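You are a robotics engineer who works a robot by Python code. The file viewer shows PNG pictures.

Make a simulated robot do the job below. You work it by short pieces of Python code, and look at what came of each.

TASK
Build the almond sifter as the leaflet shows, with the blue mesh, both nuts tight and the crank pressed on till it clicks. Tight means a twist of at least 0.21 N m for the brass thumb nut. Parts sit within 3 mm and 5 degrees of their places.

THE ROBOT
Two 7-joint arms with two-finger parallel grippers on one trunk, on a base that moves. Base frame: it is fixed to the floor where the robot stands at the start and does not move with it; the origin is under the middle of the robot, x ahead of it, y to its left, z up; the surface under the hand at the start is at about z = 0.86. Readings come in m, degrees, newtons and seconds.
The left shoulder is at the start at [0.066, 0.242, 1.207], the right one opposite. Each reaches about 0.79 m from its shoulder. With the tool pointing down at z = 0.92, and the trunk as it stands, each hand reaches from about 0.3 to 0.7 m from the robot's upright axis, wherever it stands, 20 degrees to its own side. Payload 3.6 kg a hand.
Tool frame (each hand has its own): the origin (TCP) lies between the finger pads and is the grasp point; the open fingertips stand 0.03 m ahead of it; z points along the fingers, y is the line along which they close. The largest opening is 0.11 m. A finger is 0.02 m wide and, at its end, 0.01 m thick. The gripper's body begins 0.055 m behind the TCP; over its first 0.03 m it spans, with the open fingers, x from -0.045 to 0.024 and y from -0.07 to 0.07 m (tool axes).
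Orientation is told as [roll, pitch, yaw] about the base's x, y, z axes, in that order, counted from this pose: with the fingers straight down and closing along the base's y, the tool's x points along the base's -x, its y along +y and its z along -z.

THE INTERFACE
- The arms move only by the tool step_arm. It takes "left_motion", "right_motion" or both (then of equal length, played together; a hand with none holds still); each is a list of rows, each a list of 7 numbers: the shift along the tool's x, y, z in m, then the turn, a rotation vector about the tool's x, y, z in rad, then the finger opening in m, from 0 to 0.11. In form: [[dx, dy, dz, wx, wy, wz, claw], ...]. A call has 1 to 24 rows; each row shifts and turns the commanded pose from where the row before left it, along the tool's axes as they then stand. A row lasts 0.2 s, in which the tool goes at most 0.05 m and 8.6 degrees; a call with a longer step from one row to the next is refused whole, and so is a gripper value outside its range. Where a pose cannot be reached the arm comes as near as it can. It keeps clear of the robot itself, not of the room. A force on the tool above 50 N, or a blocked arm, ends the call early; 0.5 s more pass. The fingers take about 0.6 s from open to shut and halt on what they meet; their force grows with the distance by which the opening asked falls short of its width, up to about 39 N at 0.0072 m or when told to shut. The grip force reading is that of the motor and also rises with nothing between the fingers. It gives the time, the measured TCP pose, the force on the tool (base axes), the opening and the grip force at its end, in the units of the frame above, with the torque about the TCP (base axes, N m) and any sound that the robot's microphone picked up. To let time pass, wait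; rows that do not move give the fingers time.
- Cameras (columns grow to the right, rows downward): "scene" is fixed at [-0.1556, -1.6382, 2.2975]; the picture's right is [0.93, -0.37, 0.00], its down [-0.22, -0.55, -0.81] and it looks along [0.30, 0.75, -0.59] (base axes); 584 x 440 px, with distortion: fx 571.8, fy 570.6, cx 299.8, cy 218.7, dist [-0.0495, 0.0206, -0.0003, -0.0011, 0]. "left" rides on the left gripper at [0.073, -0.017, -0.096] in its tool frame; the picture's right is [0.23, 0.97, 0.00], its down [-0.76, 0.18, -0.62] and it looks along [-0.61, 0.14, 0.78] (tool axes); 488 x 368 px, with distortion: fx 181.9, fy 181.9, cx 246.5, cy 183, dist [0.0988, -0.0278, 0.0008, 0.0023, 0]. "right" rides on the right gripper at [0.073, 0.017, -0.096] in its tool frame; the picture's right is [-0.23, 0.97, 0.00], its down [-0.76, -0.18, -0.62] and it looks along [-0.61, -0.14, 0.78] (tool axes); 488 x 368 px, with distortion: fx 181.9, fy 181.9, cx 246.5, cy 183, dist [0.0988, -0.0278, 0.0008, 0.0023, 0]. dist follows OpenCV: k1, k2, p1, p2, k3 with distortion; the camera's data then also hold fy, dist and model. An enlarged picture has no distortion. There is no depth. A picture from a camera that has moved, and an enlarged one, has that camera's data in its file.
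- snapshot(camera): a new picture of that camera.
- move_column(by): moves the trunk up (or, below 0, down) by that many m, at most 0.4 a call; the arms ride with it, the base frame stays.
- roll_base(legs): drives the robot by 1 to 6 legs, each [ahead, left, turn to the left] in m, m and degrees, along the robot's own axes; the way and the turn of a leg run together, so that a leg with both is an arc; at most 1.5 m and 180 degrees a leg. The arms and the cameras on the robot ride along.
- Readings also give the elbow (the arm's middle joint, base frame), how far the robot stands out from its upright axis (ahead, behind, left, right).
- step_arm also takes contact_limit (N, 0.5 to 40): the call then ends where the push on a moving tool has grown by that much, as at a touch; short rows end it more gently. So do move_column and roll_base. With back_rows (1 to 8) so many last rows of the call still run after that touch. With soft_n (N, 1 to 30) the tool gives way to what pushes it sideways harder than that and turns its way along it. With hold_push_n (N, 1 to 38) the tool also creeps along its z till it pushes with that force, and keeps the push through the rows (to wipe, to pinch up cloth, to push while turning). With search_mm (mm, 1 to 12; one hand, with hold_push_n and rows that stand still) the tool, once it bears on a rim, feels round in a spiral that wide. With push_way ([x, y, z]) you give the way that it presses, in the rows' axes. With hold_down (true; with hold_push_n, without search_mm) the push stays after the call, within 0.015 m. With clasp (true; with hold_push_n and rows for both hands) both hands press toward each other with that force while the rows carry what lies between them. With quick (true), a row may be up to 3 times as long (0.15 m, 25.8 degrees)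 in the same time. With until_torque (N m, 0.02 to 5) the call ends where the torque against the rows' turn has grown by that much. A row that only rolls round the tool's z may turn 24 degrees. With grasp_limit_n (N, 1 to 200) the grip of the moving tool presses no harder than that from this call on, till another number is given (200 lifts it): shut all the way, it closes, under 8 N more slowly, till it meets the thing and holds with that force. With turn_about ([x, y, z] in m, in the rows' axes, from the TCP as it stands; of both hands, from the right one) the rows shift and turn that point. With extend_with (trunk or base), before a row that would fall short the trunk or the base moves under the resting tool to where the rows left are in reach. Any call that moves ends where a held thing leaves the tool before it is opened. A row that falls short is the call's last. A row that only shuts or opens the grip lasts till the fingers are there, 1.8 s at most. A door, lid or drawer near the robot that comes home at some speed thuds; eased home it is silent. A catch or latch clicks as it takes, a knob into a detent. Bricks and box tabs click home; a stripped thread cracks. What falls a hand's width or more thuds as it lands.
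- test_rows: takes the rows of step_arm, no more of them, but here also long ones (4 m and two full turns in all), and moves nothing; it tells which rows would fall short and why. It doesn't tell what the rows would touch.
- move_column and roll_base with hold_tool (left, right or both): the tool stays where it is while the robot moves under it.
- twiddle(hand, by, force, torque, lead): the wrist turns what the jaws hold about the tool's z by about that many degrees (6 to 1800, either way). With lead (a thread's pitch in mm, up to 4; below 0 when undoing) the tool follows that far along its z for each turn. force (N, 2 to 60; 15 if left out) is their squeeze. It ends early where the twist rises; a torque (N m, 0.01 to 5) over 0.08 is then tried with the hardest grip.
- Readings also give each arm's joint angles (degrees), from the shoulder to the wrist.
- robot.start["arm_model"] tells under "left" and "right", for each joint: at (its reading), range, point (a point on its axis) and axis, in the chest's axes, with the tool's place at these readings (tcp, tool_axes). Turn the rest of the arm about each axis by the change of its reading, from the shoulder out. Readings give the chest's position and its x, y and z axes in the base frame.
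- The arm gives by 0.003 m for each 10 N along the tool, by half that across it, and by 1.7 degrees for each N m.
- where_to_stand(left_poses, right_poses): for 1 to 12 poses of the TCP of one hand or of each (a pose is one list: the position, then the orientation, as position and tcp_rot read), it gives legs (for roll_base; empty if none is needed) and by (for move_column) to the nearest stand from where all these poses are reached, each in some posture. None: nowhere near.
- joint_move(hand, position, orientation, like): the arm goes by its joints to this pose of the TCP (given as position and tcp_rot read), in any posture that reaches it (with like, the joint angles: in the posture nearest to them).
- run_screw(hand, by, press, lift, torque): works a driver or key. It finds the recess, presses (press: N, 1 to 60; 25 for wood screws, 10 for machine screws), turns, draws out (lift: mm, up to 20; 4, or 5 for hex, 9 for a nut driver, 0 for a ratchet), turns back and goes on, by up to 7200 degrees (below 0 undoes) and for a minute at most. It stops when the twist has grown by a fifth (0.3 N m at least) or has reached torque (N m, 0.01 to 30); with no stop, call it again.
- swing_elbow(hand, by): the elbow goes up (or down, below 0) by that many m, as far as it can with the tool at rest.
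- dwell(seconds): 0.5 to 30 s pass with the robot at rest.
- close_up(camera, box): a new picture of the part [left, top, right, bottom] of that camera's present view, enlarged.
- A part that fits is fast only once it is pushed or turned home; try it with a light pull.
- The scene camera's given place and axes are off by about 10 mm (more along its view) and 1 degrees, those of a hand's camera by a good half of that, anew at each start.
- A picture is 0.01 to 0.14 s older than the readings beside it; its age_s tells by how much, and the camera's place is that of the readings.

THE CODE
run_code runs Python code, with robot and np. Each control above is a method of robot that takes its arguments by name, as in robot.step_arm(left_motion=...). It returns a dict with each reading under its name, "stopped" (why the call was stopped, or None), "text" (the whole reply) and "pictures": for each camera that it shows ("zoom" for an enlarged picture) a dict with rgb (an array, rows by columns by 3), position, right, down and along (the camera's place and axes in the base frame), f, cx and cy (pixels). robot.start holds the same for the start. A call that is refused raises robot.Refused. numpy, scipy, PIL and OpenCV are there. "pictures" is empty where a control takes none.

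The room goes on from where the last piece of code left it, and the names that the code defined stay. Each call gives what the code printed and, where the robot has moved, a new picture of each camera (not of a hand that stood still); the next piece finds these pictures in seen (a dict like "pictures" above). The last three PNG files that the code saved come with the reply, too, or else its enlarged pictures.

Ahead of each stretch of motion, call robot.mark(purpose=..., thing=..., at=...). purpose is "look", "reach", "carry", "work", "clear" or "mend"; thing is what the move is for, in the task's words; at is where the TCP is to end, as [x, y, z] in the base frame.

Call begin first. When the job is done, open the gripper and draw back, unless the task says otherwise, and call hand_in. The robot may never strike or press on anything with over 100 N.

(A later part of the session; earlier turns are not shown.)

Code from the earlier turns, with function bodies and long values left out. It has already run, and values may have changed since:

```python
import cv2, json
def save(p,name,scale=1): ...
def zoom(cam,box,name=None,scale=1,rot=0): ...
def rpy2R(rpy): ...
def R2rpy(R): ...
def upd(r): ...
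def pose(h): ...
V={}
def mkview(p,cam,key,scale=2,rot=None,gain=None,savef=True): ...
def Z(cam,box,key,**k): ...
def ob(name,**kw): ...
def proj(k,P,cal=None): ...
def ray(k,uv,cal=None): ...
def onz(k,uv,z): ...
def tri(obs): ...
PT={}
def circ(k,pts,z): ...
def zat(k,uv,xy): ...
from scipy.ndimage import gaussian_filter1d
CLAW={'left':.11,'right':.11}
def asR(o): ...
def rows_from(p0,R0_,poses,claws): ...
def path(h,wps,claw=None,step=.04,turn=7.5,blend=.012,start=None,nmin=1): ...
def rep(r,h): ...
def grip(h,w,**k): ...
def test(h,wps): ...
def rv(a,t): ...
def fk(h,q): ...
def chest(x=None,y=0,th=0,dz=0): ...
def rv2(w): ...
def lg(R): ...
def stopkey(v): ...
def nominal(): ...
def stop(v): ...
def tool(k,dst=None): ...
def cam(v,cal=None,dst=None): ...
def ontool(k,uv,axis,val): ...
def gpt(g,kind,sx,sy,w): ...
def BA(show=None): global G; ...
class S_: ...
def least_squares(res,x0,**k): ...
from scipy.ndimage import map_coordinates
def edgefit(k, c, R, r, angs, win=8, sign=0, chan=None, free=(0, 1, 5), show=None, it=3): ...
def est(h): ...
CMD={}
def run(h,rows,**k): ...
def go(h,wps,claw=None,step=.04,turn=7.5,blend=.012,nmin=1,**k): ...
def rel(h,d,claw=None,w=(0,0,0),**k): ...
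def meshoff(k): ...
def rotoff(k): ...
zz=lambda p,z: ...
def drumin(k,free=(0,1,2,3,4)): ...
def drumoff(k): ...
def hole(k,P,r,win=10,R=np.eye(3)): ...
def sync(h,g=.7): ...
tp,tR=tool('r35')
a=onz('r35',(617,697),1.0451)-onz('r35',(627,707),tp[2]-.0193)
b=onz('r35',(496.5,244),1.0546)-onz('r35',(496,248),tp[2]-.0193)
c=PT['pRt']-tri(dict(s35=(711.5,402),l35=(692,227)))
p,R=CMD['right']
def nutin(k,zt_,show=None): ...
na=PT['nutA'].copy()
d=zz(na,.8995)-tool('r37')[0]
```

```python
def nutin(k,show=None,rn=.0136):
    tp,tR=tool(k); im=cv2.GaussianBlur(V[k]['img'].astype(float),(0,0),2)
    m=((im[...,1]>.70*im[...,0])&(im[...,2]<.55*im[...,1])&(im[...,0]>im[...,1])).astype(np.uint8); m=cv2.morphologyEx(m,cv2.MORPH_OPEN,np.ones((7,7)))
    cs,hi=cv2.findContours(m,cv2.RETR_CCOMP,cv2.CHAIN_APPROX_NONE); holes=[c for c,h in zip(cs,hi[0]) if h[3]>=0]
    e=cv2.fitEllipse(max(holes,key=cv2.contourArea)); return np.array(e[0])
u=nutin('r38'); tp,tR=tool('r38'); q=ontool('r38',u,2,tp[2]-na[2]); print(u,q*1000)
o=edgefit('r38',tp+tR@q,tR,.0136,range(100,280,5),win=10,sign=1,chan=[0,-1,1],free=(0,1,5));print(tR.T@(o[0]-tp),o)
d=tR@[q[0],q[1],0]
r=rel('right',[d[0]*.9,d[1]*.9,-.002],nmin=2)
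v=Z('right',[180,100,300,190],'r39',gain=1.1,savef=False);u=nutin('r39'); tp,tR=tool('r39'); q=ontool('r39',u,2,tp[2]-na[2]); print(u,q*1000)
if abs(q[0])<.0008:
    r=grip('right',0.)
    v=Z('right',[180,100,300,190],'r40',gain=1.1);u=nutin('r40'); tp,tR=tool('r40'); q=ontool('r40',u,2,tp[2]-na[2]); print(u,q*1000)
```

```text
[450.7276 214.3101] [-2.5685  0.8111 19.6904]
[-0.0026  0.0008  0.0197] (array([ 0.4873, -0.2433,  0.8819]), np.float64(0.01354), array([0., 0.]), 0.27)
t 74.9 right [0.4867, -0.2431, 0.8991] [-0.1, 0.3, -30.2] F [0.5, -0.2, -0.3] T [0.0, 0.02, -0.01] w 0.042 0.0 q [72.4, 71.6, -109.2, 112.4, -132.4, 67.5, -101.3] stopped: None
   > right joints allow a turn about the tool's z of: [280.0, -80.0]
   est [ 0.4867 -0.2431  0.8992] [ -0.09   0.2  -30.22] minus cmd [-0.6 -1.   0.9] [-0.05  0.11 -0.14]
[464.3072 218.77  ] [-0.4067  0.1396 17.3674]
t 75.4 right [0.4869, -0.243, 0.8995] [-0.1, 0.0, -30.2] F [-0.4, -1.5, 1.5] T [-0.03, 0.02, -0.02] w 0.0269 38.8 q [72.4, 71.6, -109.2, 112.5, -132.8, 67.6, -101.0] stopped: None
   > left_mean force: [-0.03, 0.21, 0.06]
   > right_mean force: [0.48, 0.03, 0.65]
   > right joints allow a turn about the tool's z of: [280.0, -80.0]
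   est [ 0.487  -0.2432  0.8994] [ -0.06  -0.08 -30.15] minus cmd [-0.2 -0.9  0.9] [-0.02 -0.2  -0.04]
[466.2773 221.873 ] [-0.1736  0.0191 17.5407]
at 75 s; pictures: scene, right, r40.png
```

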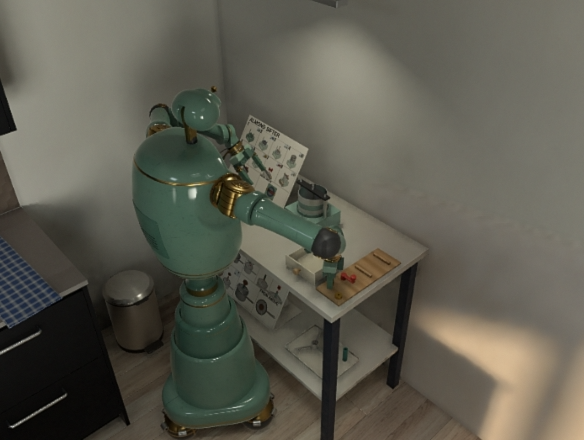

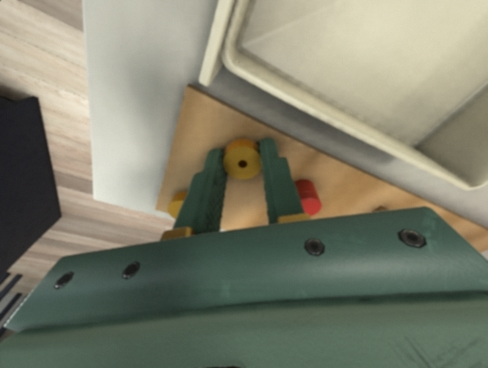

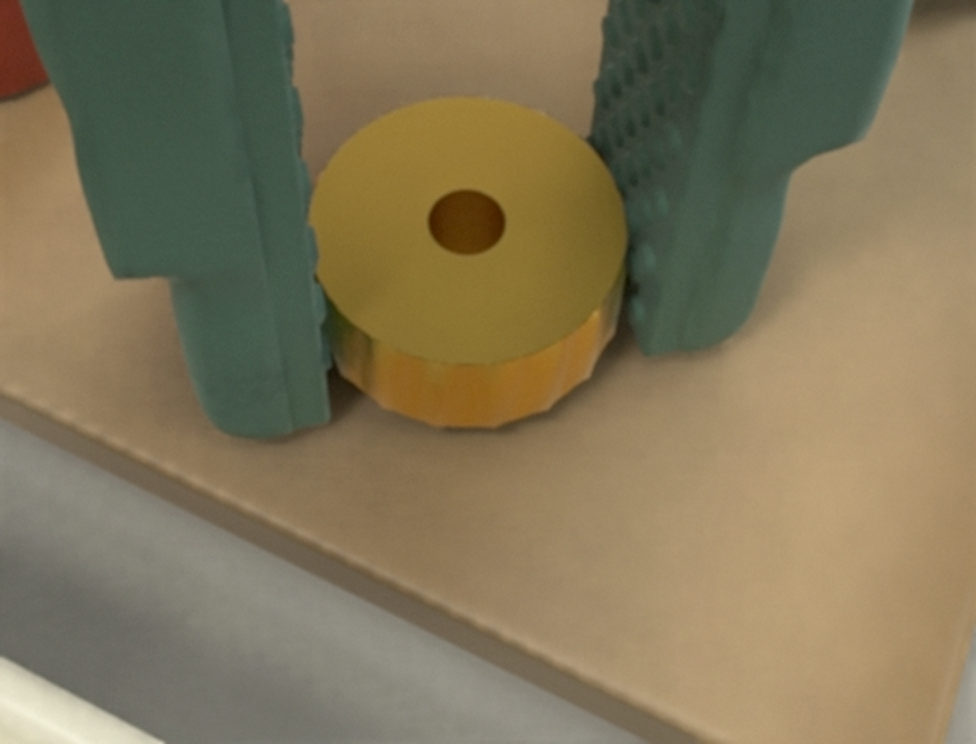

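```python
SL=PT['pLt']+[.0002,.0001,0]
wps=[(zz(na,1.0),-28),((.515,-.02,1.115),0),(zz(SL,1.11),20),(zz(SL,1.085),20)]
test('right',wps+[(zz(SL,1.075),y) for y in(-60,-140,-220,-280)])
robot.mark(purpose='carry',thing='brass thumb nut',at=list(zz(SL,1.078)))
r=go('right',wps,step=.035,blend=.012)
v=Z('left',[230,165,300,217],'l41',gain=1.3)
v=Z('scene',[275,160,355,230],'s41',gain=1.6)
v=Z('right',[130,60,350,225],'r41',gain=1.1)
```

```text
every row is in reach
t 79.7 right [0.5455, 0.2115, 1.0849] [0.1, 0.1, 20.3] F [0.5, -0.2, -1.2] T [0.01, -0.01, 0.0] w 0.0269 39.1 q [95.1, -6.1, -101.5, 52.4, -111.5, 98.2, -154.5] stopped: None
   > right joints allow a turn about the tool's z of: [340.0, -20.0]
   est [0.5453 0.2117 1.0856] [ 0.08  0.06 20.31] minus cmd [-1.4  2.4  0.6] [0.08 0.06 0.31]
at 80 s; pictures: scene, right, l41.png, s41.png, r41.png
```

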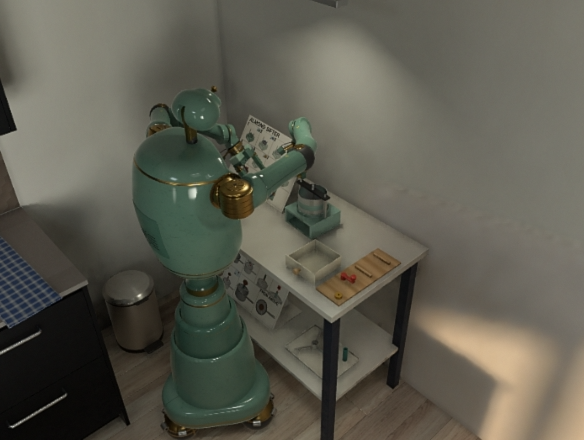

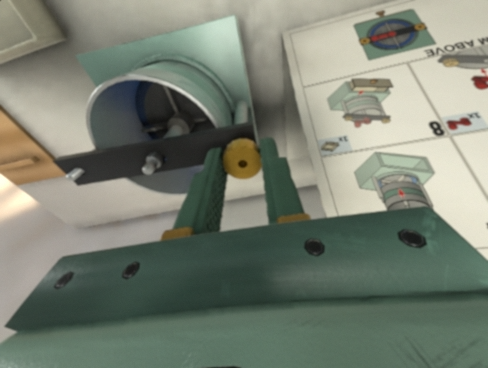

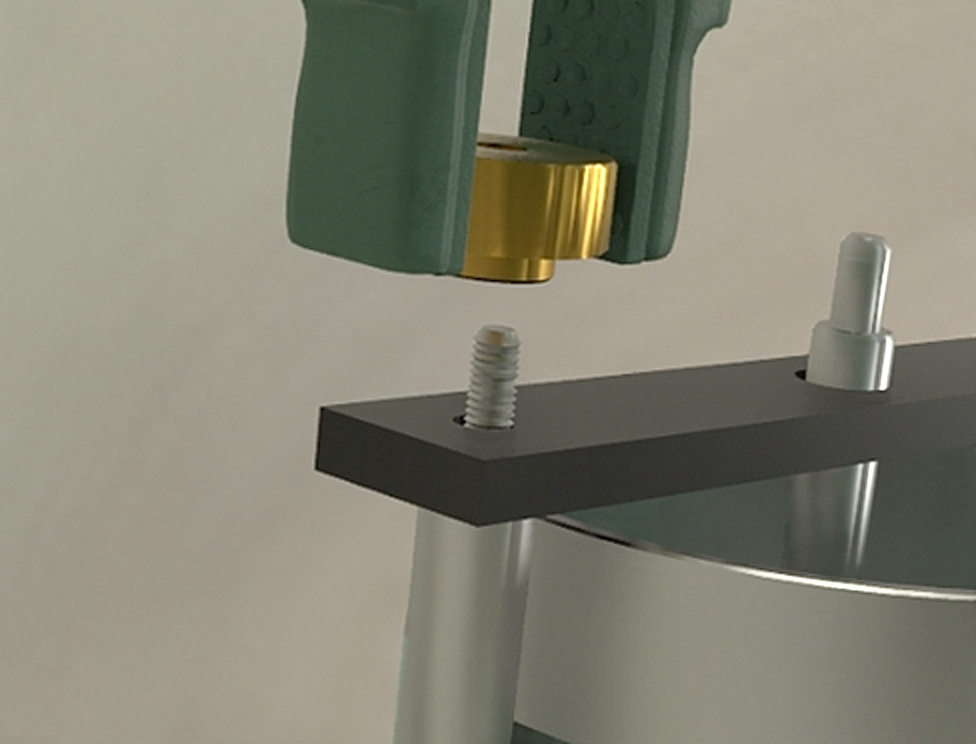

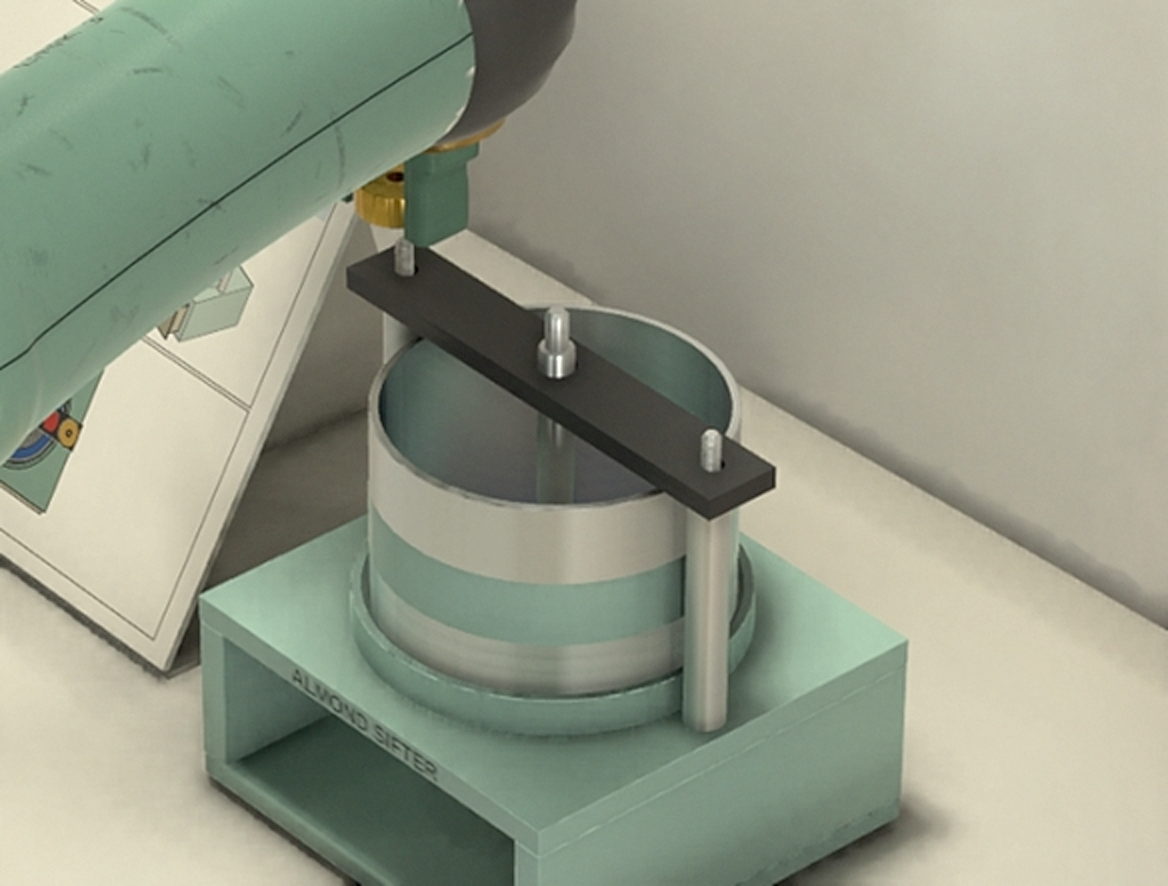

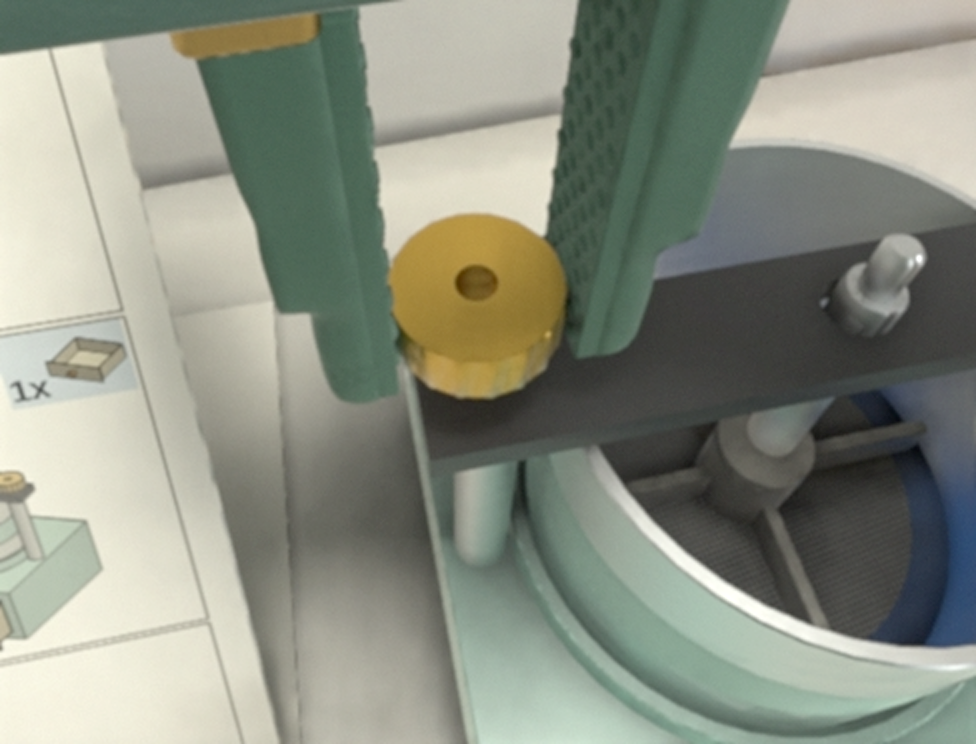

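```python
n=tri(dict(l41=(503,146),s41=(397,177))); s=tri(dict(l41=(497,327),s41=(404,240))); tp,tR=tool('r41'); print(n,s,(s-n)*1000,tp+tR@q, tri(dict(l41=(503,146),r41=(476.5,283))))
print(np.linalg.norm(proj('l41',s)-proj('l41',s-[0,0,.001])))
im=V['l41']['img'].astype(float).sum(2)
zs=np.arange(.002,.0105,.00005); uv=proj('l41',s[None]-zs[:,None]*[0,0,1.]); pr=map_coordinates(im,[uv[:,1],uv[:,0]+12],order=1); pr-=gaussian_filter1d(pr,20)
ps=np.arange(.7,2.6,.01); print('pitch',ps[np.argmax([abs((pr*np.exp(2j*np.pi*zs*1000/p)).sum()) for p in ps])])
d=s-n
r=rel('right',[d[0]*.9,d[1]*.9,-.004],nmin=3)
v=Z('left',[230,165,300,217],'l42',gain=1.3)
v=Z('scene',[280,160,330,200],'s42',gain=1.6)
```

```text
[0.5454 0.2119 1.0677] [0.5467 0.2092 1.0454] [  1.3521  -2.6968 -22.3322] [0.5455 0.2118 1.068 ] [0.5456 0.2117 1.0676]
8.148571304221086
pitch 1.890000000000001
t 80.7 right [0.546, 0.2103, 1.0823] [0.0, 0.1, 20.3] F [-0.4, 0.1, 0.1] T [-0.03, -0.02, -0.02] w 0.0269 38.5 q [94.8, -5.3, -101.5, 53.5, -111.7, 97.7, -153.9] stopped: None
   > right joints allow a turn about the tool's z of: [340.0, -20.0]
   est [0.5454 0.2093 1.0822] [-0.01  0.05 20.29] minus cmd [-2.2  1.8  1.1] [-0.03  0.04  0.21]
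at 81 s; pictures: scene, right, l42.png, s42.png
```

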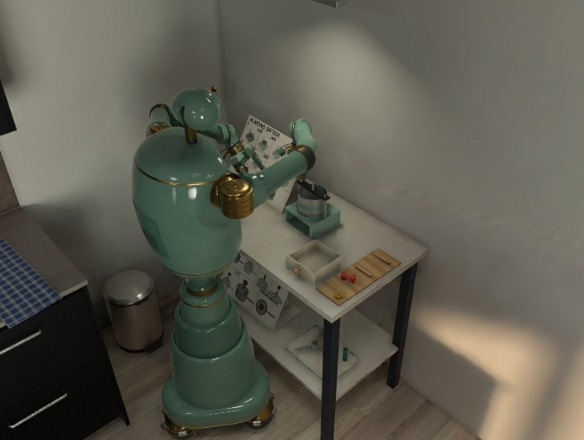

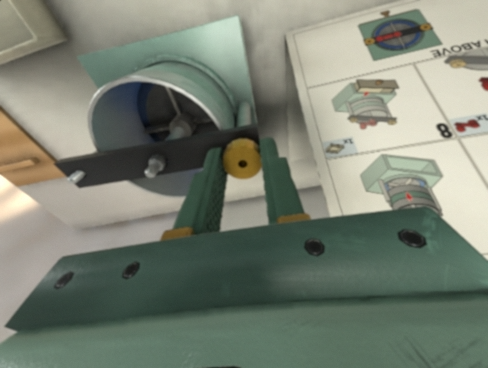

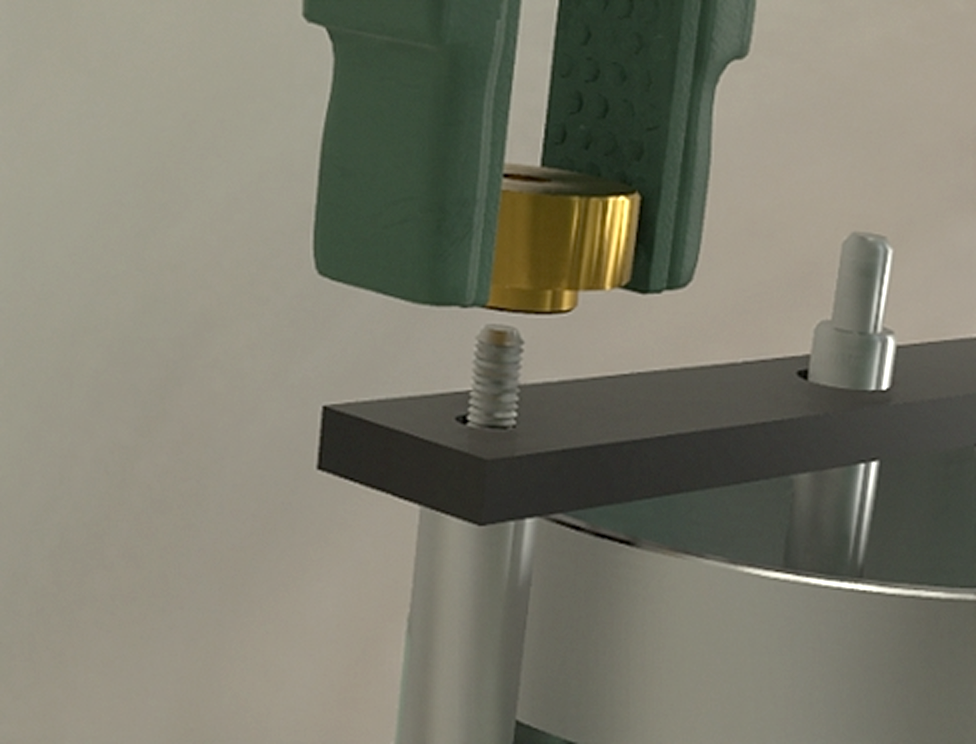

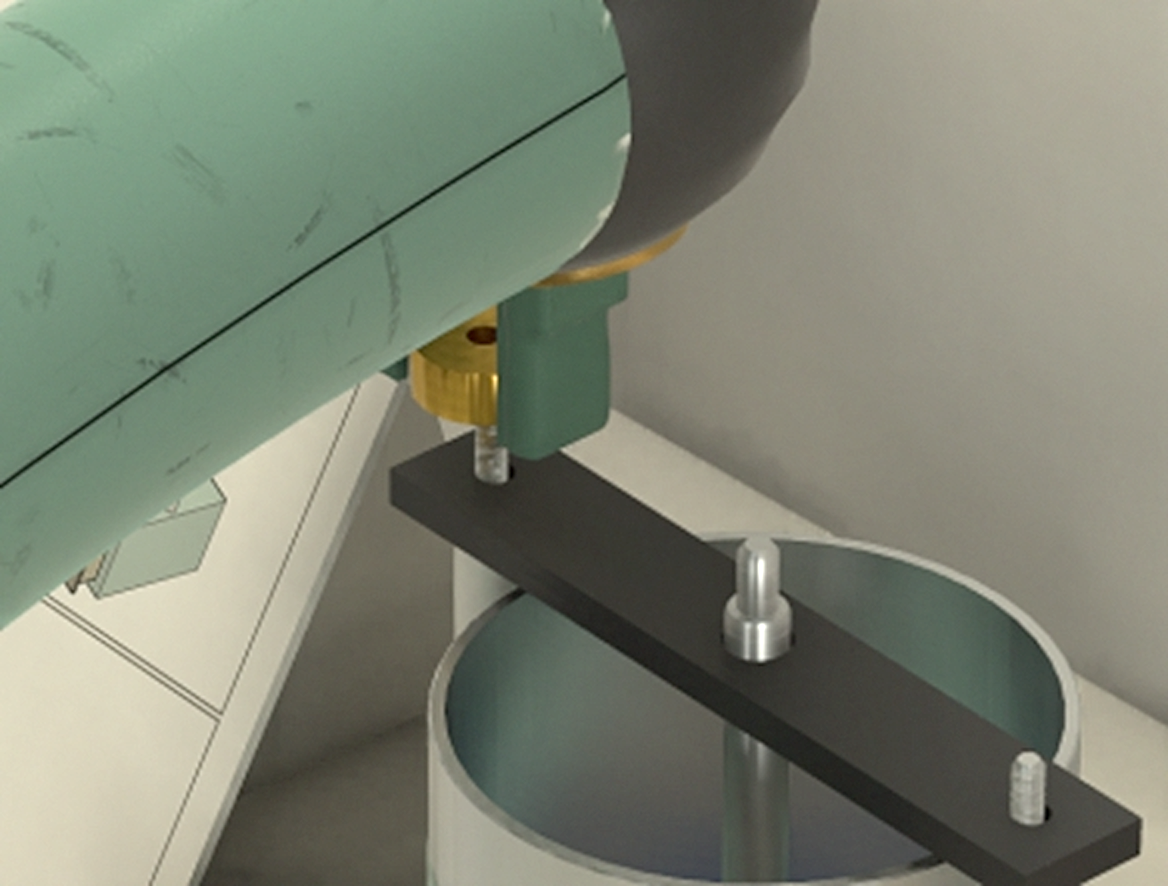

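```python
n=tri(dict(l42=(527,178),s42=(483,335))); s=tri(dict(l42=(500,326),s41=(404,240))); d=s-n; print(n,s,d*1000)
r=rel('right',[d[0],d[1],-.0015],nmin=2)
v=Z('left',[230,165,300,217],'l43',gain=1.3)
v=Z('scene',[280,160,330,200],'s43',gain=1.6)
```

```text
[0.5455 0.2094 1.0641] [0.5471 0.2098 1.0455] [  1.5406   0.4283 -18.6358]
t 81.5 right [0.5492, 0.2092, 1.0799] [0.0, 0.0, 20.2] F [-0.1, 0.7, -0.5] T [0.02, -0.02, 0.0] w 0.0269 39.3 q [94.6, -5.7, -101.6, 52.6, -111.6, 97.7, -154.4] stopped: None
   > right joints allow a turn about the tool's z of: [340.0, -20.0]
   est [0.5486 0.209  1.0802] [ 0.02 -0.02 20.24] minus cmd [-0.   0.6  0.3] [ 0.   -0.05  0.11]
at 82 s; pictures: scene, l43.png, s43.png
```

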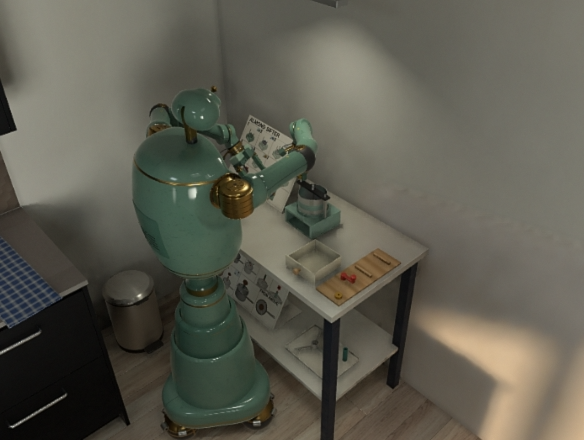

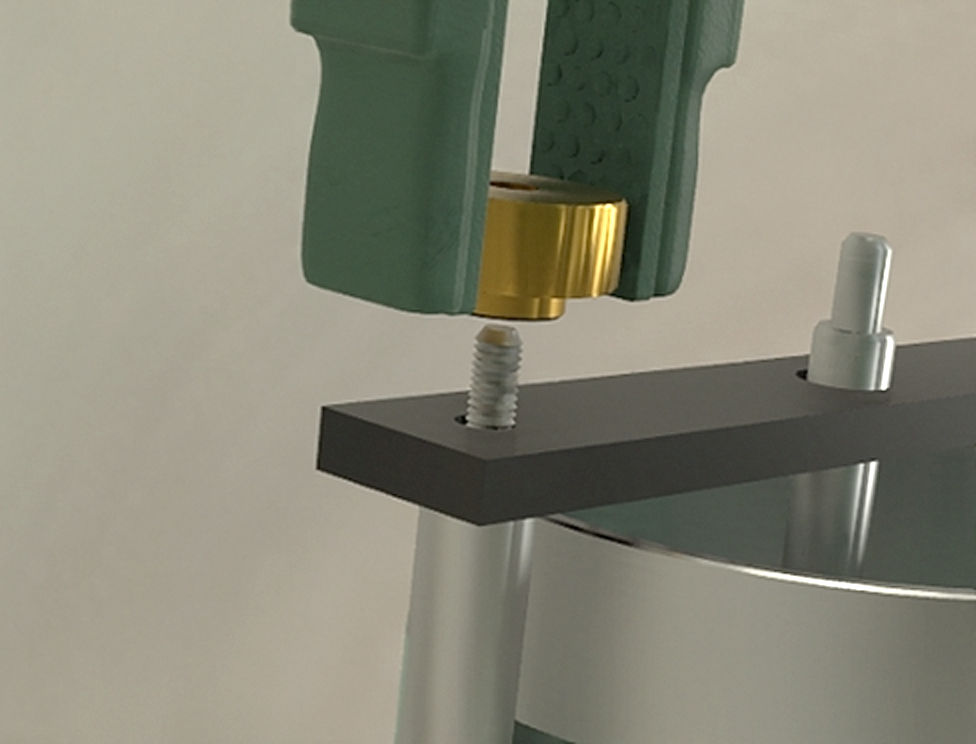

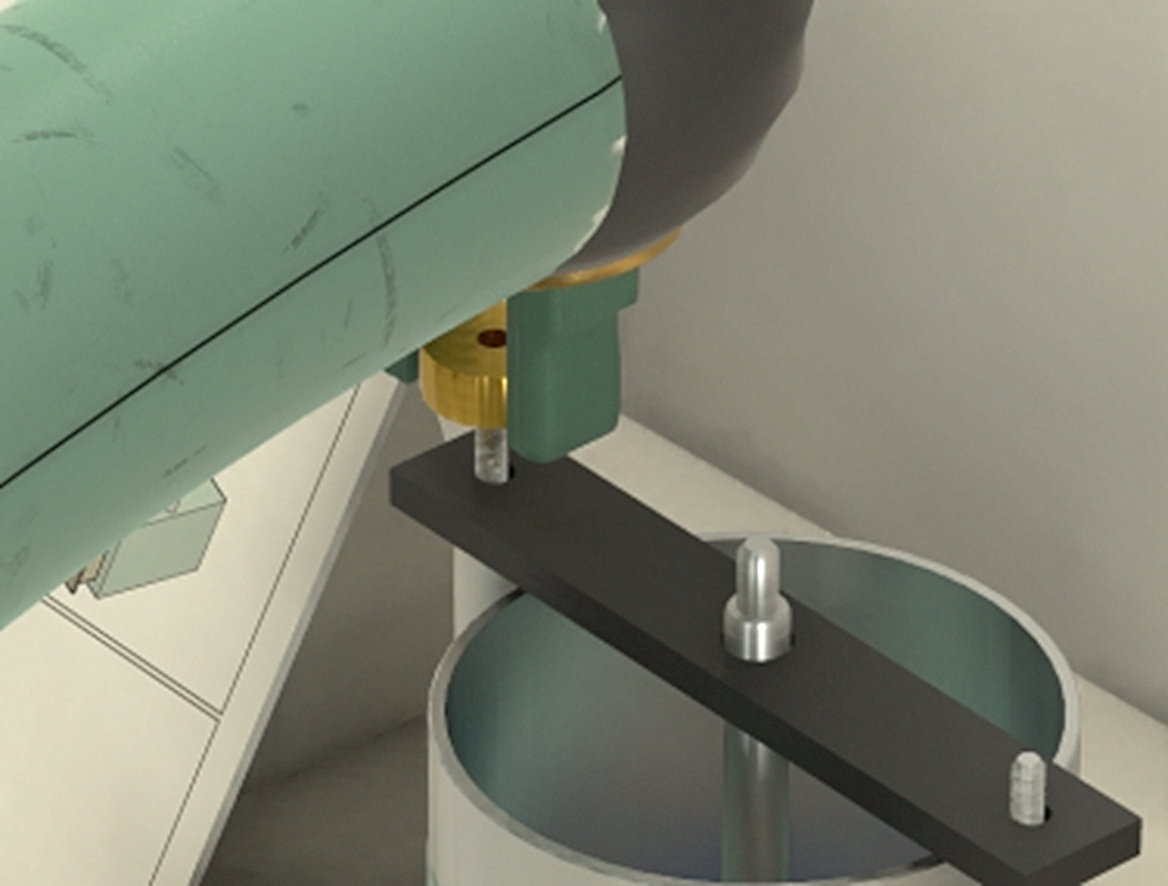

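```python
n=tri(dict(l43=(513,186),s43=(493.5,338))); s=tri(dict(l43=(499,326),s41=(404,240))); d=s-n; print(n,s,d*1000)
p,R=CMD['right']
r=go('right',[(p+[d[0]*.7,d[1]*.7,-.001],R),(p+[d[0]*.7,d[1]*.7,-.009],R)],step=.001,blend=0,contact_limit=3)
v=Z('left',[230,165,300,217],'l44',gain=1.3)
v=Z('scene',[280,160,330,200],'s44',gain=1.6)
```

```text
[0.5478 0.2099 1.0627] [0.5471 0.2099 1.0455] [ -0.693    0.0076 -17.2598]
t 85.1 right [0.5473, 0.2089, 1.07] [0.2, -0.1, 20.3] F [-0.5, 2.1, -3.1] T [0.03, -0.14, 0.06] w 0.0269 38.8 q [93.6, -5.4, -101.9, 53.2, -112.0, 96.4, -153.4] stopped: stopped in row 11 (right hand): the force on the tool changed by as much as was asked; the commanded pose now lies on the row's line, as far along as the tool got
   > right joints allow a turn about the tool's z of: [340.0, -20.0]
   > stopped in row 11 (right hand): the force on the tool changed by as much as was asked; the commanded pose now lies on the row's line, as far along as the tool got
   est [0.5467 0.2088 1.07  ] [ 0.14 -0.12 20.29] minus cmd [-1.4  0.3 -1. ] [ 0.12 -0.13  0.14]
at 85 s; pictures: scene, right, l44.png, s44.png
```

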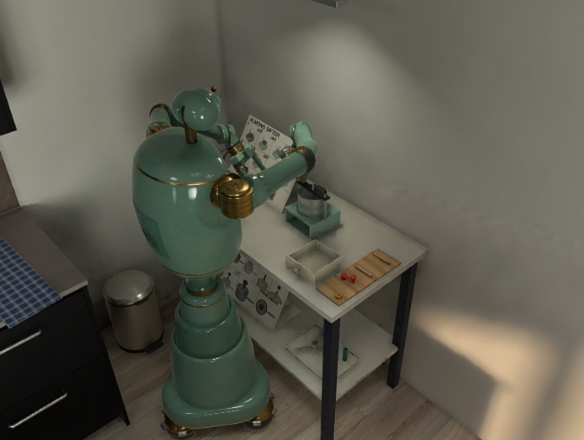

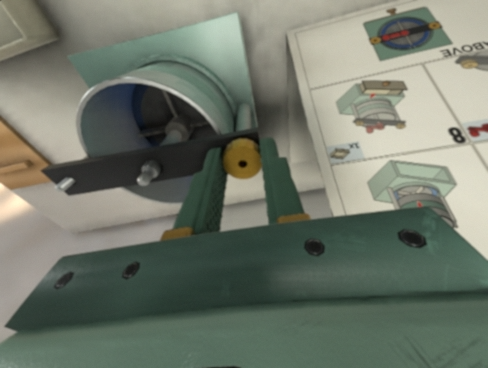

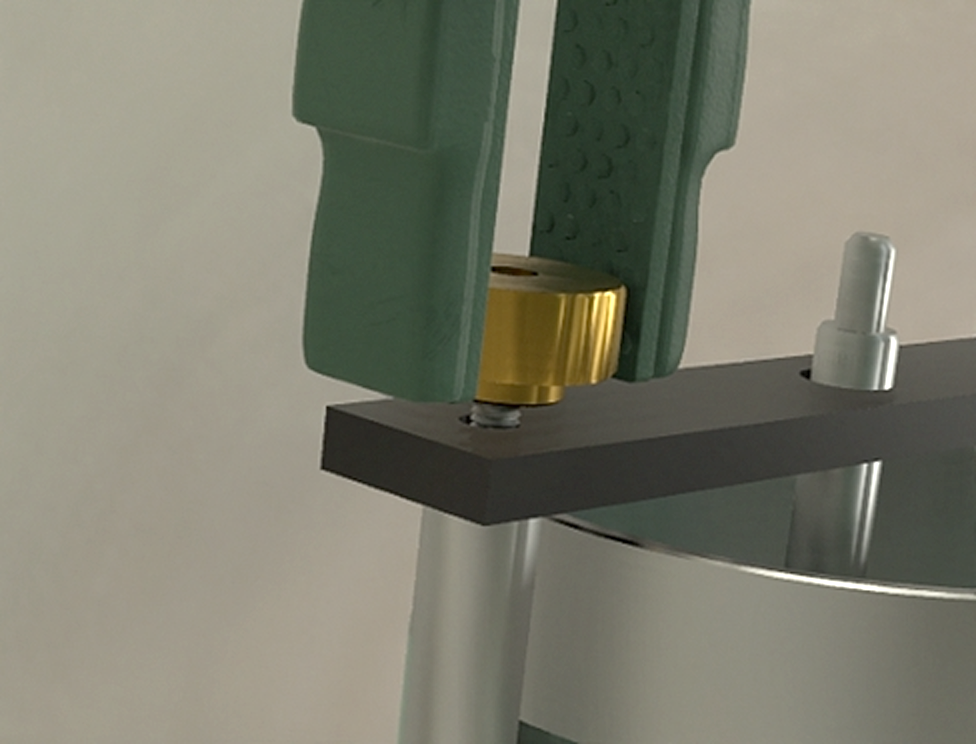

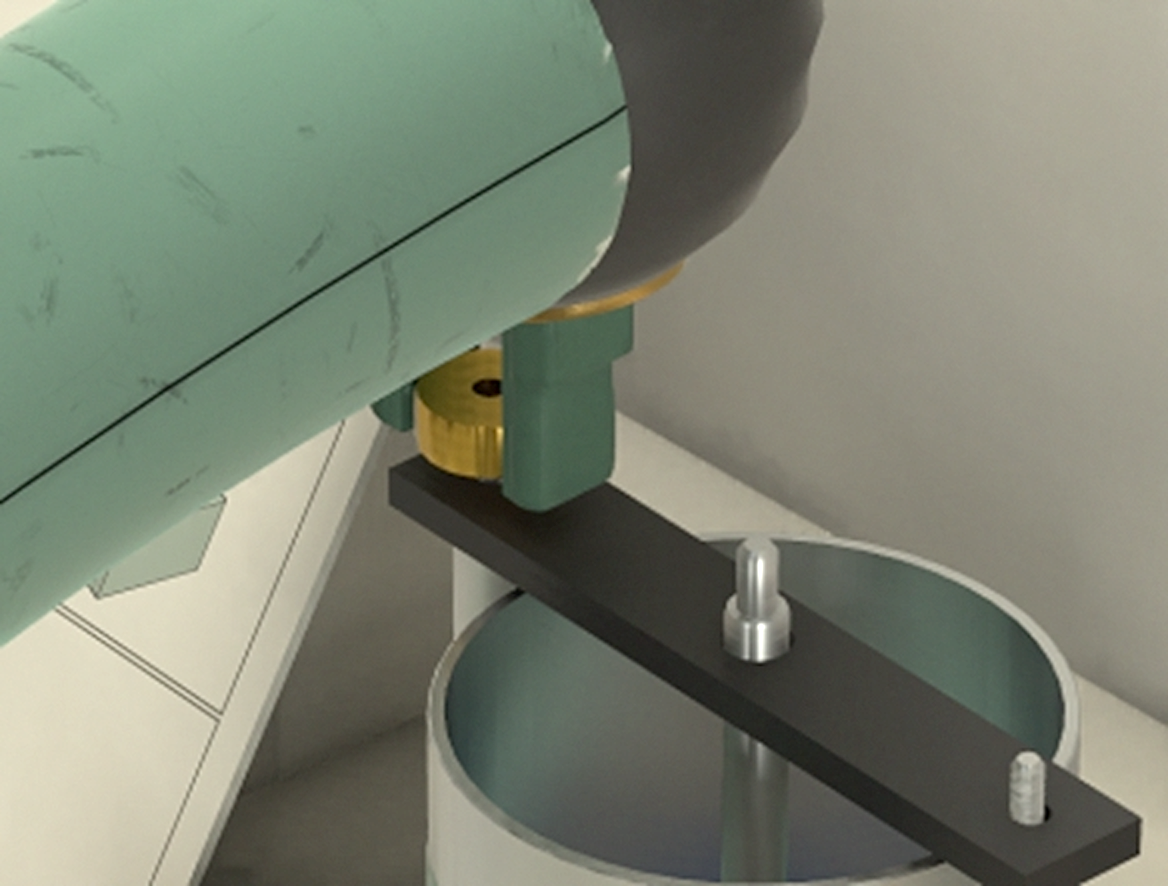

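```python
robot.mark(purpose='work',thing='brass thumb nut',at=[.547,.2095,1.0665])
r=run('right',[[0,0,0,0,0,float(np.radians(18)),0.]]*6,hold_push_n=2,until_torque=.2)
v=Z('left',[230,165,300,217],'l45',gain=1.3)
v=Z('scene',[280,160,330,200],'s45',gain=1.6)
```

```text
t 86.9 right [0.547, 0.2087, 1.0697] [0.1, -0.3, -87.8] F [2.5, 4.5, 0.4] T [-0.04, 0.03, 0.02] w 0.0269 39.3 q [90.7, -5.2, -96.0, 53.0, -120.2, 101.1, -47.1] stopped: None
   > right joints allow a turn about the tool's z of: [230.0, -120.0]
   est [0.5469 0.2085 1.0699] [  0.05  -0.27 -87.78] minus cmd [ 0.2 -0.3 -0.1] [-0.02 -0.43 -0.08]
at 87 s; pictures: scene, right, l45.png, s45.png
```

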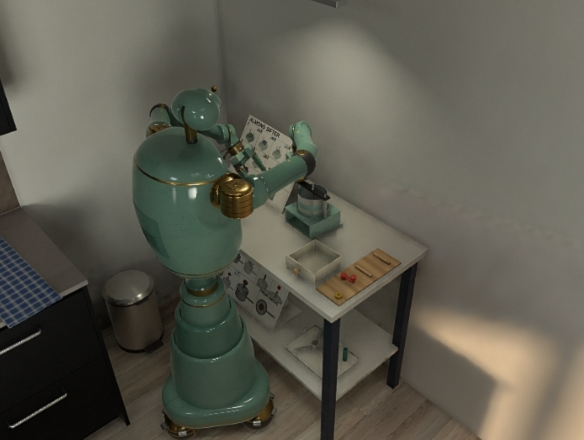

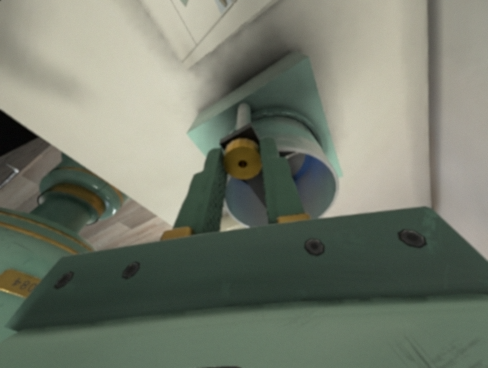

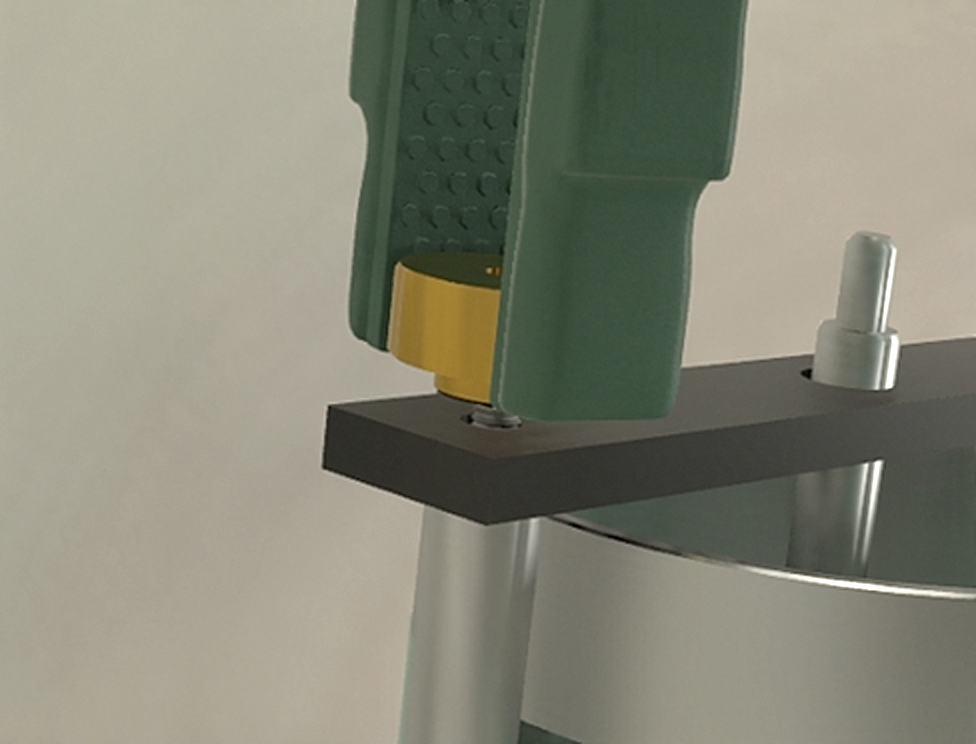

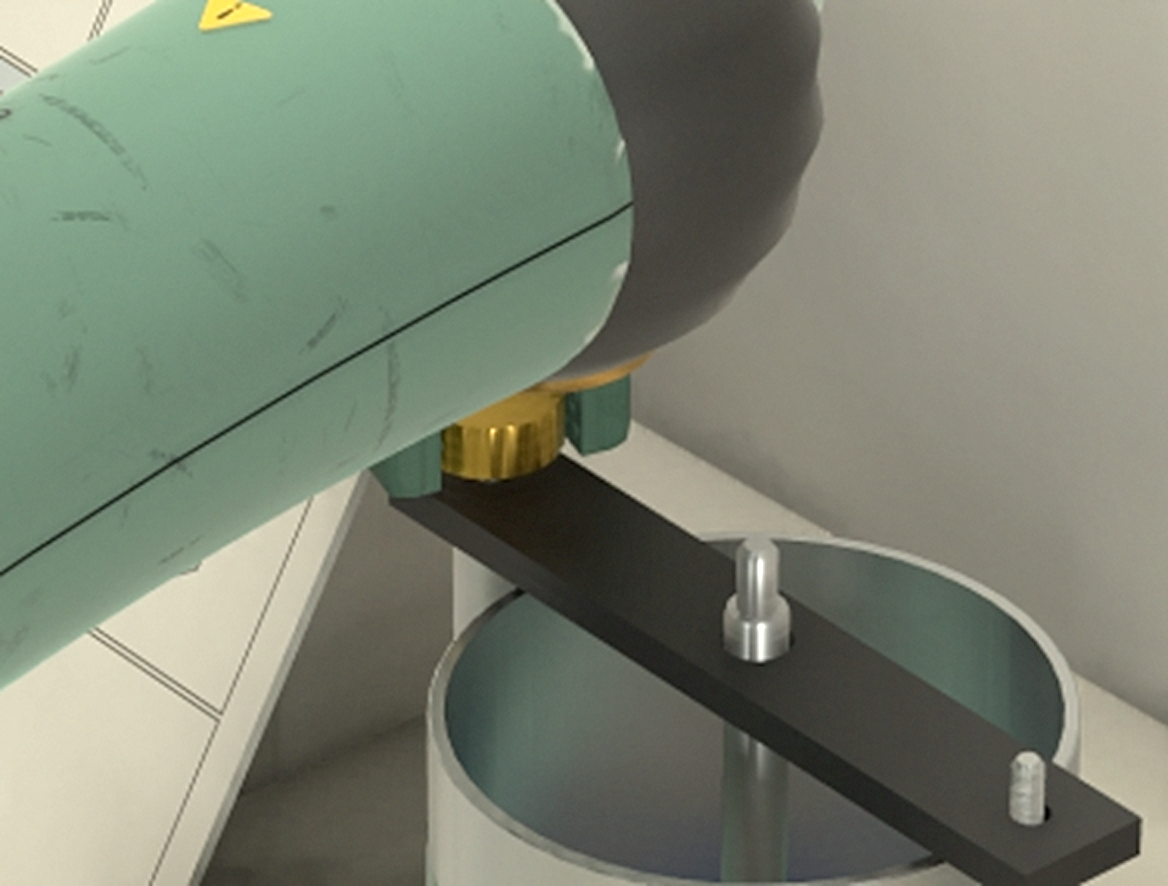

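```python
def turnrows(h,deg,n,d=(0,0,0),claw=0.,lead=0.):
    rows=[[0,0,lead*1e-3*deg/n/360,0,0,float(np.radians(deg/n)),claw] for _ in range(n)]
    s=CMD[h][1].T@np.array(d,float)
    for i in range(3): rows[0][i]+=float(s[i])
    return rows
r=run('right',turnrows('right',72,4,d=(.0003,.0007,0),lead=1.),hold_push_n=2,until_torque=.2)
v=Z('left',[230,165,300,217],'l46',gain=1.3)
```

```text
t 88.1 right [0.5469, 0.2088, 1.0695] [0.1, -0.1, -159.8] F [0.2, 2.3, 2.2] T [0.0, -0.08, -0.02] w 0.0269 39.0 q [87.9, -5.1, -90.6, 52.5, -127.3, 104.9, 22.6] stopped: None
   > right joints allow a turn about the tool's z of: [160.0, -200.0]
   est [0.5469 0.2084 1.0698] [   0.09   -0.1  -159.83] minus cmd [-0.3 -0.8  0.1] [-0.18 -0.07 -0.05]
at 88 s; pictures: scene, right, l46.png
```

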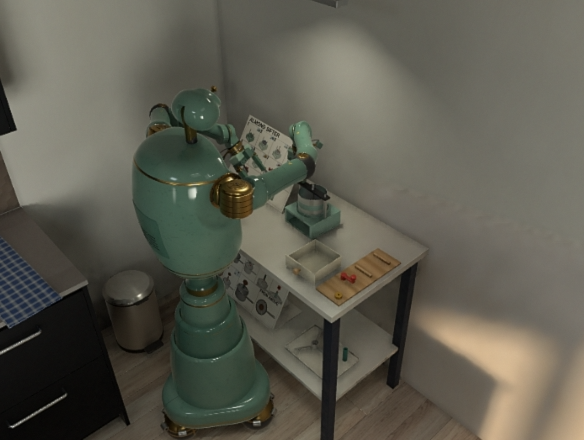

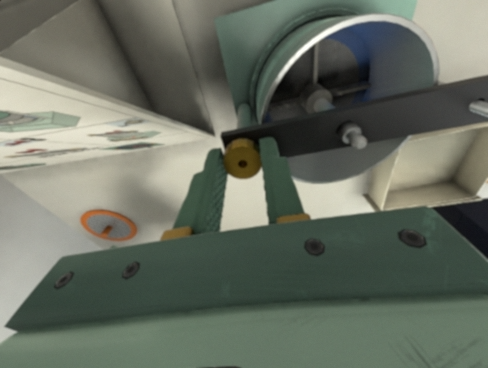

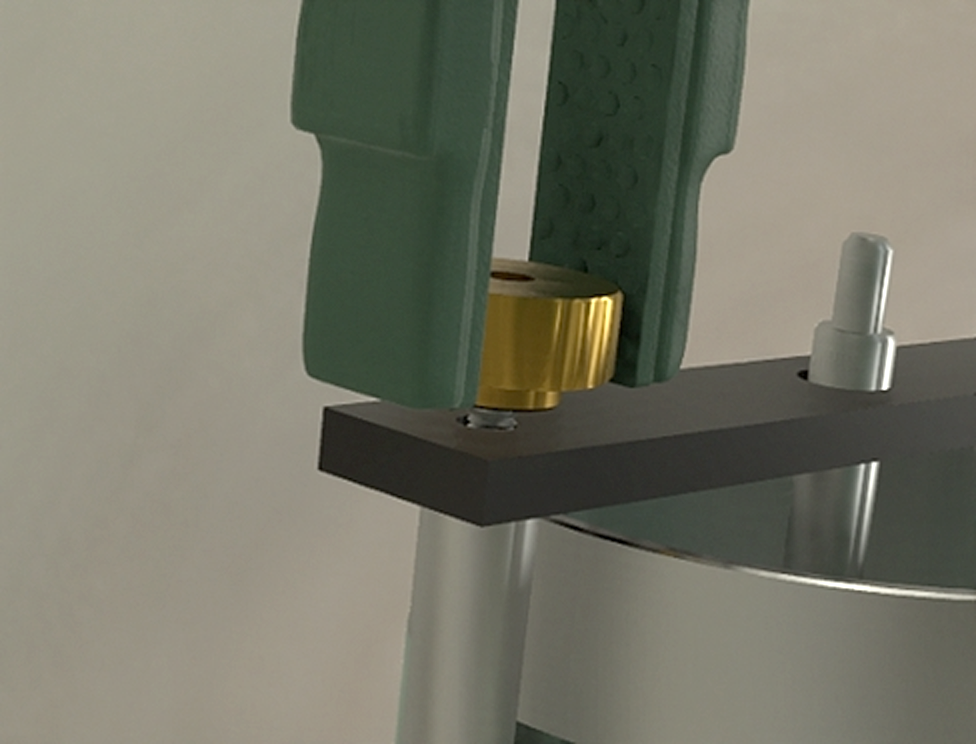

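```python
r=robot.twiddle(hand='right',by=1400,force=20,torque=.3,lead=1.0); rep(r,'right'); CMD['right']=est('right'); CLAW['right']=r['right_grip_width']
v=Z('left',[230,165,300,217],'l47',gain=1.3)
v=Z('scene',[275,160,355,230],'s47',gain=1.6)
v=Z('right',[180,100,300,190],'r47',gain=1.1)
```

```text
t 147.6 right [0.5467, 0.2094, 1.0663] [0.1, 0.2, 138.1] F [0.3, 0.5, 0.4] T [0.02, 0.01, 0.01] w 0.0426 0.1 q [96.5, -6.8, -108.8, 52.4, -103.0, 91.9, 89.7] stopped: None
   > left_mean force: [-0.19, 0.22, -0.1]
   > right_mean force: [0.4, 0.67, 0.76]
   > fingers rolled: 1381.0
   > strokes: 10
at 148 s; pictures: scene, right, l47.png, s47.png, r47.png
```

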